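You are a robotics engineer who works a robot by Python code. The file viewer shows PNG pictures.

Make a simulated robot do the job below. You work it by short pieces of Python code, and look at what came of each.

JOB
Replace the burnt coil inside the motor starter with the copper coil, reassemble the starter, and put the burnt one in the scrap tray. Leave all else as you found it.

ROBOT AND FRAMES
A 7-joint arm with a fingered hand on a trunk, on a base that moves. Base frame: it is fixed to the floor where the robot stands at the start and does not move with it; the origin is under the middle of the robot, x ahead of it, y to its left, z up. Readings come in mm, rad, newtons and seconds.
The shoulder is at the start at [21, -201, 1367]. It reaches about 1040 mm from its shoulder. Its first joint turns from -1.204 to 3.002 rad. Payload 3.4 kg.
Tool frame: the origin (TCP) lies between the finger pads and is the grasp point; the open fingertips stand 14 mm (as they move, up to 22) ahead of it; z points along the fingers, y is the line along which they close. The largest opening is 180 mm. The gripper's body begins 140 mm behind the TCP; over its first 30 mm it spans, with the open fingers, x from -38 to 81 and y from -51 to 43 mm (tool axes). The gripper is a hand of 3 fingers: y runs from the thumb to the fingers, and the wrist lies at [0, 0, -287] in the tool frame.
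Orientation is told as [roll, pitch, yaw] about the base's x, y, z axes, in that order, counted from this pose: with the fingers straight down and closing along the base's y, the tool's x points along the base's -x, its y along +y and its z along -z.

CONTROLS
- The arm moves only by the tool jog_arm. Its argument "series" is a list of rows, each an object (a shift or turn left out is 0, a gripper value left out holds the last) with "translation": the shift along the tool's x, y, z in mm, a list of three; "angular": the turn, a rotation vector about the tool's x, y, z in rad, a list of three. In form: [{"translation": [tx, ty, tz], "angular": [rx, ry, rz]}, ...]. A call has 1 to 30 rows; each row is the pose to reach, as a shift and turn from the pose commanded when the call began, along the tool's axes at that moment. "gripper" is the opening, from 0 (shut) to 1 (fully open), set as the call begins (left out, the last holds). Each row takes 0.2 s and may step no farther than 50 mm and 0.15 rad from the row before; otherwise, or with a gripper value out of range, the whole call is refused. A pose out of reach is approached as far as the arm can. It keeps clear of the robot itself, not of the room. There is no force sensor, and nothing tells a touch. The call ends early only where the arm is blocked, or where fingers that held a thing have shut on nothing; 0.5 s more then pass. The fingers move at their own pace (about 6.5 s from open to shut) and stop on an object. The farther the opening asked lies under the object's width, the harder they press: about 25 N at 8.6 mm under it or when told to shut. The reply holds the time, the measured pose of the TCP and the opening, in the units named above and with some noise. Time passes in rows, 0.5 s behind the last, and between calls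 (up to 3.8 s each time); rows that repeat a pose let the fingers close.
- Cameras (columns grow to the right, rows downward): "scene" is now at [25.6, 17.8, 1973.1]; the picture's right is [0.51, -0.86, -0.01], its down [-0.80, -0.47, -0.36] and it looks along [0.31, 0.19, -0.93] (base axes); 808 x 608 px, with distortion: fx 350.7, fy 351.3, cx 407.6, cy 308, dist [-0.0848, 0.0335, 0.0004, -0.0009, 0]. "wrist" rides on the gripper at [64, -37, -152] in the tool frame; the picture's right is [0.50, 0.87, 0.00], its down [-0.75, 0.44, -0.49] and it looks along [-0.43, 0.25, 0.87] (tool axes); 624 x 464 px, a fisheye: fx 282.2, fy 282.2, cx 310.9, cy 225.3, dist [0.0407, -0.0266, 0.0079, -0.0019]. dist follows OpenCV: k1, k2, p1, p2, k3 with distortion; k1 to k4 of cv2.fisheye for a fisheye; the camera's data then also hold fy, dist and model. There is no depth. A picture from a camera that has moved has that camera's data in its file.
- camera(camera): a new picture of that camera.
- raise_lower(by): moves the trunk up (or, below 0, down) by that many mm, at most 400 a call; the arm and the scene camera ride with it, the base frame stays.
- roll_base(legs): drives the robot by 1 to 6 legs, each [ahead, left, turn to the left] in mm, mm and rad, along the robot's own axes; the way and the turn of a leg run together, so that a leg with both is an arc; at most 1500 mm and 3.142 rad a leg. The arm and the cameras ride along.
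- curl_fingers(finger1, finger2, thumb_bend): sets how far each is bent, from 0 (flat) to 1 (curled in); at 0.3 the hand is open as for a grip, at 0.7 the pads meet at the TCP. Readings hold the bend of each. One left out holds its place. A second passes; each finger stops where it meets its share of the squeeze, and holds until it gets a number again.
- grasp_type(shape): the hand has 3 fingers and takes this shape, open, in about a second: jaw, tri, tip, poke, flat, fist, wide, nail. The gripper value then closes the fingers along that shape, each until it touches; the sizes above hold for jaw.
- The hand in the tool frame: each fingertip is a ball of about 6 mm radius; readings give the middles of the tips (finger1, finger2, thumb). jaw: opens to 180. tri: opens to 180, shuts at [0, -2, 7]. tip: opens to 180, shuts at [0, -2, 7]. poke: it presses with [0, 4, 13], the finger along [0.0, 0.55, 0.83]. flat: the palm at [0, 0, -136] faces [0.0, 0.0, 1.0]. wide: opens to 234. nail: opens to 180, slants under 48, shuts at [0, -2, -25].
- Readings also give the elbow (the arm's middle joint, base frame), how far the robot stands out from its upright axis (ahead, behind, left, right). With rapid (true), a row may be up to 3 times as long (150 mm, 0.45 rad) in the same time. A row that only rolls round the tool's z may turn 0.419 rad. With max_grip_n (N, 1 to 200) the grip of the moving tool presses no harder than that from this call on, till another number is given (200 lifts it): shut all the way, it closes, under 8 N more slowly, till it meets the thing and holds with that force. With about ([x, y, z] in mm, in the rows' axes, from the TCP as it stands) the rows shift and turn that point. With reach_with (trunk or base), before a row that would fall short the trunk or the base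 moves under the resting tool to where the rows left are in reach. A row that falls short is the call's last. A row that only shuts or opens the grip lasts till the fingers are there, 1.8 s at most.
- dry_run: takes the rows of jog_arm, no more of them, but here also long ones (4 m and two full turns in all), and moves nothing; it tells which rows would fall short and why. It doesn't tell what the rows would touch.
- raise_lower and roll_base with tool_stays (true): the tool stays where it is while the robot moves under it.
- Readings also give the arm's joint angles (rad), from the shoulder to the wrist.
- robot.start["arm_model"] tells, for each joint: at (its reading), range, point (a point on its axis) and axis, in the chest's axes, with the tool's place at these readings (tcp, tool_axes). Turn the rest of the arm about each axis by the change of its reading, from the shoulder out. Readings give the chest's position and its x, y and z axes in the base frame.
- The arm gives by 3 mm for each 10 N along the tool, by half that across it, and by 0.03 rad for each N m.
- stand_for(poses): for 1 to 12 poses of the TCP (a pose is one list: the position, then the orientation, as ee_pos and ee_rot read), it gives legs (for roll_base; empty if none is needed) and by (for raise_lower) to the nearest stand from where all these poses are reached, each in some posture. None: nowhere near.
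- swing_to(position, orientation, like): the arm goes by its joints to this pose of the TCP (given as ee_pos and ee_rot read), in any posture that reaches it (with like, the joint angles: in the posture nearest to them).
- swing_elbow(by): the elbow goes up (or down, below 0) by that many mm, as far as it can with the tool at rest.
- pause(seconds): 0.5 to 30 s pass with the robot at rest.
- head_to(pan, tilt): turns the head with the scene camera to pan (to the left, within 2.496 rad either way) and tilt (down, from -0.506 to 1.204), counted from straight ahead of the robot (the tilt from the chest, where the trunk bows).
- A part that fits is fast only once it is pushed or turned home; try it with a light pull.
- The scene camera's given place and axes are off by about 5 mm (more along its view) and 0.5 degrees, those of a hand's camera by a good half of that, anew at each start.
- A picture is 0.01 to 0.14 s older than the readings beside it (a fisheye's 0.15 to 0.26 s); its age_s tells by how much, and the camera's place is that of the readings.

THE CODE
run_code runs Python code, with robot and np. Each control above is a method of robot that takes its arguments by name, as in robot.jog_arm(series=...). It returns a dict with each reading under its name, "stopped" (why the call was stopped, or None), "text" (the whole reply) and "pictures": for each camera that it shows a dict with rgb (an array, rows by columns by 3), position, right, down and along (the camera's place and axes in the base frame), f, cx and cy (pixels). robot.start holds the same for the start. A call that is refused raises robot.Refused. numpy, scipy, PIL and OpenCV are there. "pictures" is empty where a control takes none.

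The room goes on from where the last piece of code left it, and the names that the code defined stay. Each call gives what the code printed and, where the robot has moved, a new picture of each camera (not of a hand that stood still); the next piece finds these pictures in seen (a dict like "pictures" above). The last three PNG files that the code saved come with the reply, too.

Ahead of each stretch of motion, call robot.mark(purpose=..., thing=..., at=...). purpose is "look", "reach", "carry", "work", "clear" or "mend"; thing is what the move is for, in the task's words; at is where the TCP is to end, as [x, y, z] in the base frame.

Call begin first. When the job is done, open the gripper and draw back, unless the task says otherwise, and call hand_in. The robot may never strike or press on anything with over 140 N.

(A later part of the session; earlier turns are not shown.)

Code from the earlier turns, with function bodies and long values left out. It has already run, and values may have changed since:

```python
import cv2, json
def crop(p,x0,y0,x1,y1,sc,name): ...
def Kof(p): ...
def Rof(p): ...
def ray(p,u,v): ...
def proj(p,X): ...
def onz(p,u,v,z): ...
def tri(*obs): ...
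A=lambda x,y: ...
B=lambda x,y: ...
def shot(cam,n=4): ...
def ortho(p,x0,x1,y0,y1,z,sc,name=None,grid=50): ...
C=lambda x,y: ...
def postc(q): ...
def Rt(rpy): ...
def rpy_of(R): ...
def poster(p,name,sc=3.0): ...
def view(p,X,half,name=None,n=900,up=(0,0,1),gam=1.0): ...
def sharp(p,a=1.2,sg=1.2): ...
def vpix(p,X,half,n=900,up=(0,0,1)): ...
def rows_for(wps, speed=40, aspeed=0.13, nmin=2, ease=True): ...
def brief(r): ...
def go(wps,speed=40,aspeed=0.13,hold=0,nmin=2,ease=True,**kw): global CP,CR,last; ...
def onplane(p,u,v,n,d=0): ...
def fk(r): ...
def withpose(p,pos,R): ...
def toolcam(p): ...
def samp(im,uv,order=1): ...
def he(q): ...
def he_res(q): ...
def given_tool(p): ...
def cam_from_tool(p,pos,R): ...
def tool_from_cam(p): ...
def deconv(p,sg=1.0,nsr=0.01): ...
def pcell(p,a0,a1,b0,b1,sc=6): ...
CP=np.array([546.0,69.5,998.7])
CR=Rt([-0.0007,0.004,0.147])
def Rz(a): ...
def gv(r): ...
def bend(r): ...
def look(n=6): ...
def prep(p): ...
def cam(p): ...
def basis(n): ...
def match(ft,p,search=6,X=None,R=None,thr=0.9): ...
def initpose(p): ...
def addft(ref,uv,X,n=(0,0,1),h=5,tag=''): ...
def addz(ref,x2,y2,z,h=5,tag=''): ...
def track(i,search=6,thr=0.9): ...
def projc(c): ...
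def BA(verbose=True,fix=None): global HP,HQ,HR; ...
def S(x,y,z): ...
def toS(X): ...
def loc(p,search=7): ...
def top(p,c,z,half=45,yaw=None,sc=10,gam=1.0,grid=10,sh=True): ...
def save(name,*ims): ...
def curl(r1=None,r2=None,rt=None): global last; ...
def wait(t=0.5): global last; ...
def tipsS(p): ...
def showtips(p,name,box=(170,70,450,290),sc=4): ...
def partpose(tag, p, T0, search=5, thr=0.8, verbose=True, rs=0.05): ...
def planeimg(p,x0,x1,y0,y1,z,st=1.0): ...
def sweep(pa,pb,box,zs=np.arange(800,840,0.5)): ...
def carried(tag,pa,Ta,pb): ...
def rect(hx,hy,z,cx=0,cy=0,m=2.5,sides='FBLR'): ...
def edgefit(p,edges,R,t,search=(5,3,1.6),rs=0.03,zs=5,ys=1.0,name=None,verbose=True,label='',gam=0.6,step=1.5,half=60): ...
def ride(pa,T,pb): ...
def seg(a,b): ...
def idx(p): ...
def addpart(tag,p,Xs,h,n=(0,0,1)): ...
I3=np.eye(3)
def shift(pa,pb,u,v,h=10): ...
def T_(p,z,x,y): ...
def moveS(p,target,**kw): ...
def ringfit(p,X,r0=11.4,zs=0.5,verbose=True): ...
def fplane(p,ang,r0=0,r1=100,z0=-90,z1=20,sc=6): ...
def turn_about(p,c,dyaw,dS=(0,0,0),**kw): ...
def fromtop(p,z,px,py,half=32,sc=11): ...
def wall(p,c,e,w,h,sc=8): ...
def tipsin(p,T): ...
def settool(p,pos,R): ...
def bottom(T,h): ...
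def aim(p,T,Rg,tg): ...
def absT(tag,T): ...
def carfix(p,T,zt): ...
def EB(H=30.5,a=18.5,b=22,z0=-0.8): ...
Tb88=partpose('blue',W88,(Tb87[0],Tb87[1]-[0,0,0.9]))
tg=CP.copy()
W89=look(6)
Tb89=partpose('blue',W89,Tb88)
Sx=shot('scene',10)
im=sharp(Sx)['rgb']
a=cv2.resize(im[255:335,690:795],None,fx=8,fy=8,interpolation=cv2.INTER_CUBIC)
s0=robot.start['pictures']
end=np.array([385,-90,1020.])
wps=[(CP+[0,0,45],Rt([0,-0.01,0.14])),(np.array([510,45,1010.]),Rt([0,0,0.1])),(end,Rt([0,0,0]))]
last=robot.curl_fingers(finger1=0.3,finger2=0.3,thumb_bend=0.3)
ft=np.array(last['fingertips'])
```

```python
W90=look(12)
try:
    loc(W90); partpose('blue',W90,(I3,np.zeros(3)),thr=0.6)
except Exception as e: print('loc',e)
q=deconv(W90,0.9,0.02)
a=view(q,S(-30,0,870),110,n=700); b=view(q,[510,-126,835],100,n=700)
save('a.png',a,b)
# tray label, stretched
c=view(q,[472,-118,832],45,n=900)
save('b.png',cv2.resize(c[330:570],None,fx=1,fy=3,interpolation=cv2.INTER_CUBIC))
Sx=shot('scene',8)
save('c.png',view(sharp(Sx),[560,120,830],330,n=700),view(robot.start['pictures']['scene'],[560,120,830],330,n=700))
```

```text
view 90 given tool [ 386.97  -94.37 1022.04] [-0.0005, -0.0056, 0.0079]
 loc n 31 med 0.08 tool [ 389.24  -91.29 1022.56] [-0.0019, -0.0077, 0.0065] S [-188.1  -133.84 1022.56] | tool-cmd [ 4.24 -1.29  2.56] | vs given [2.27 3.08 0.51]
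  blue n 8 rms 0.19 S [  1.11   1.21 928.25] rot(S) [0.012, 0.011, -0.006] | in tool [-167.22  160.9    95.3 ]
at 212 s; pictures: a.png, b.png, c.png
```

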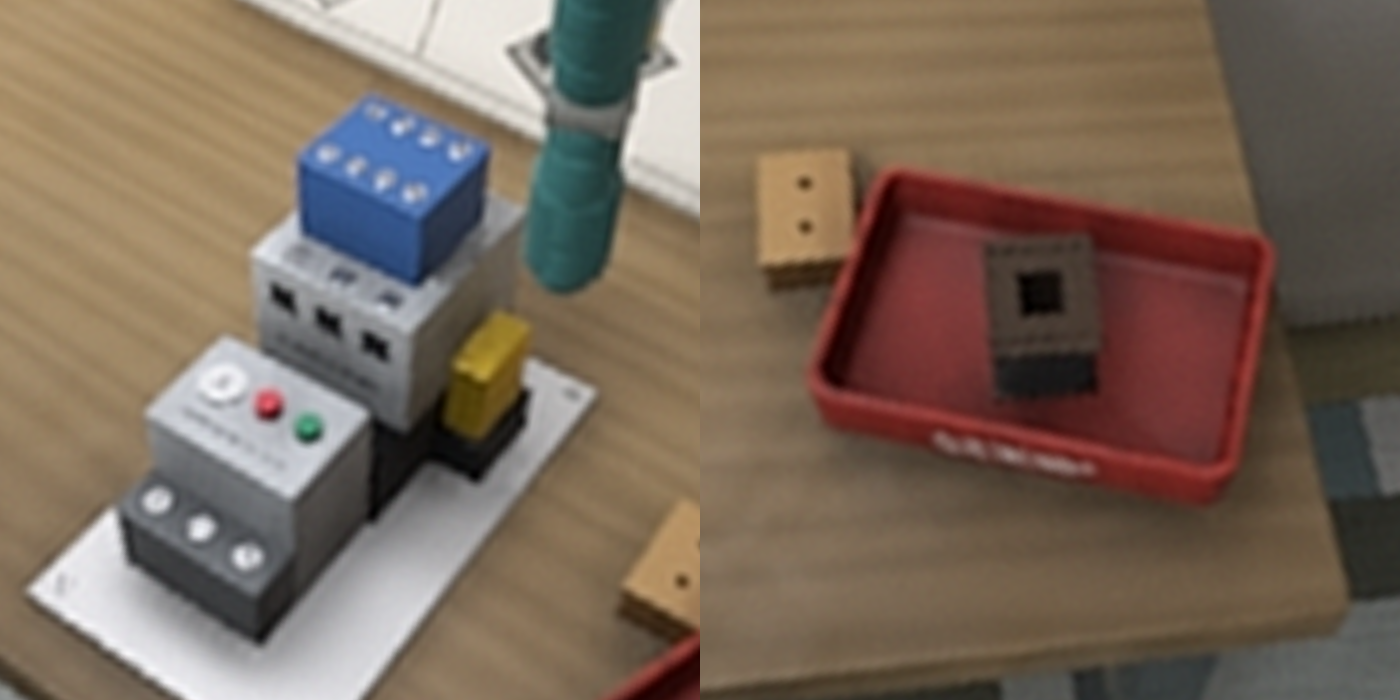

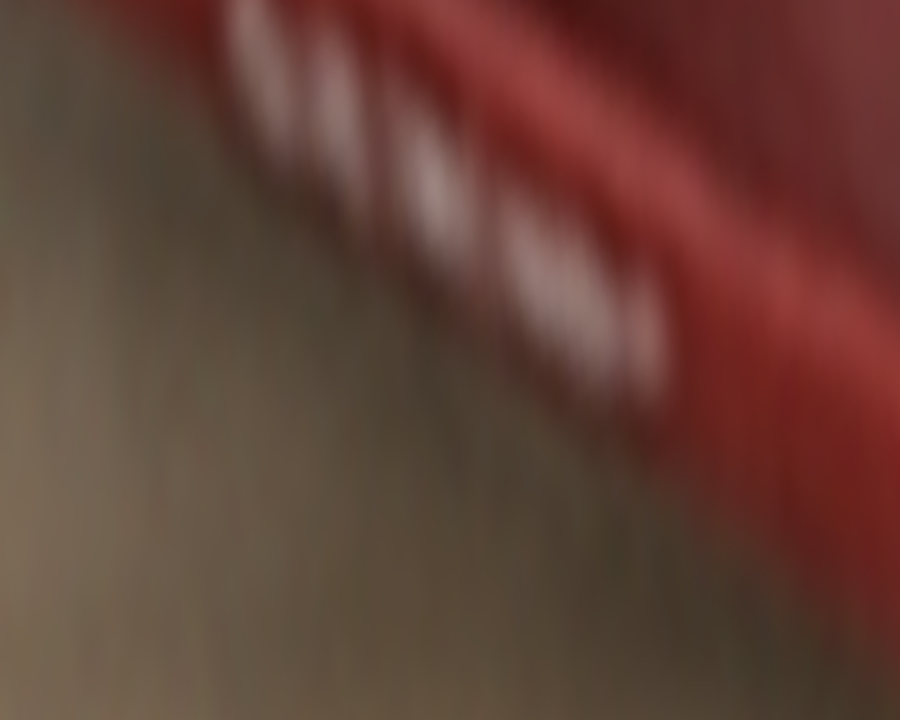

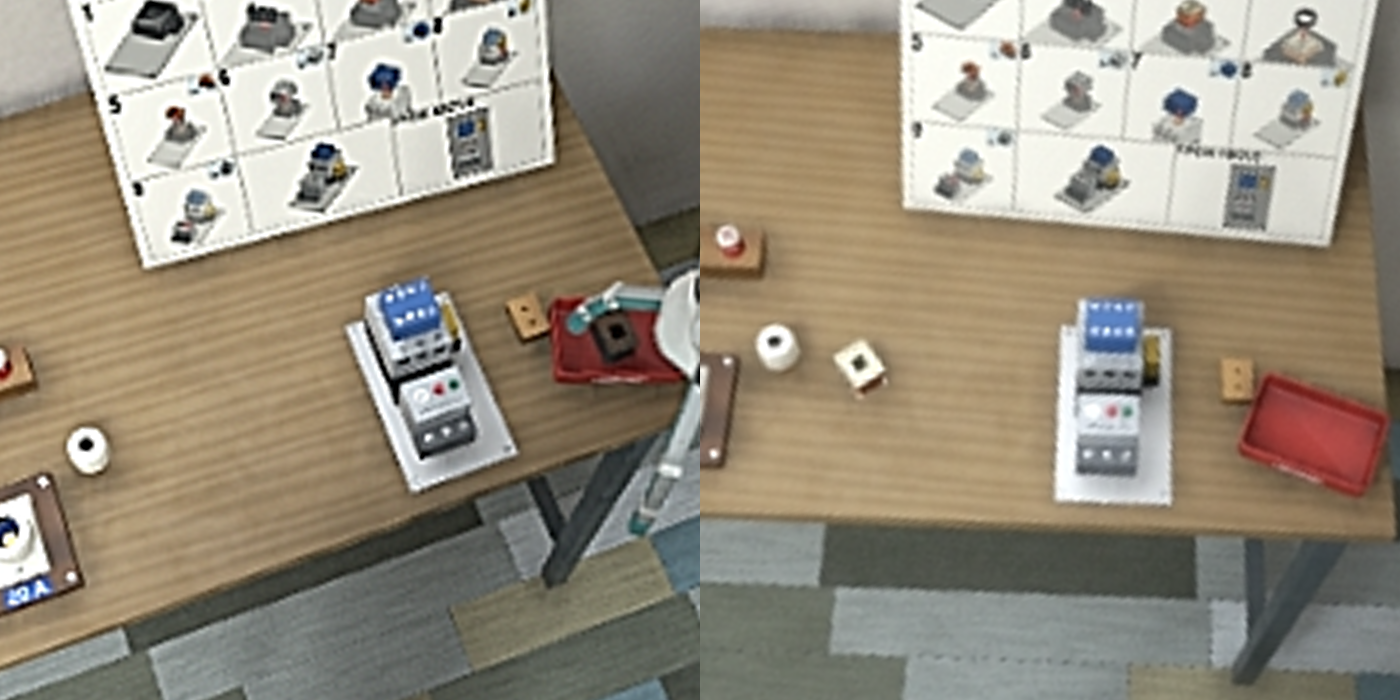

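Request:
hand_in()

```text
Handed in.
```

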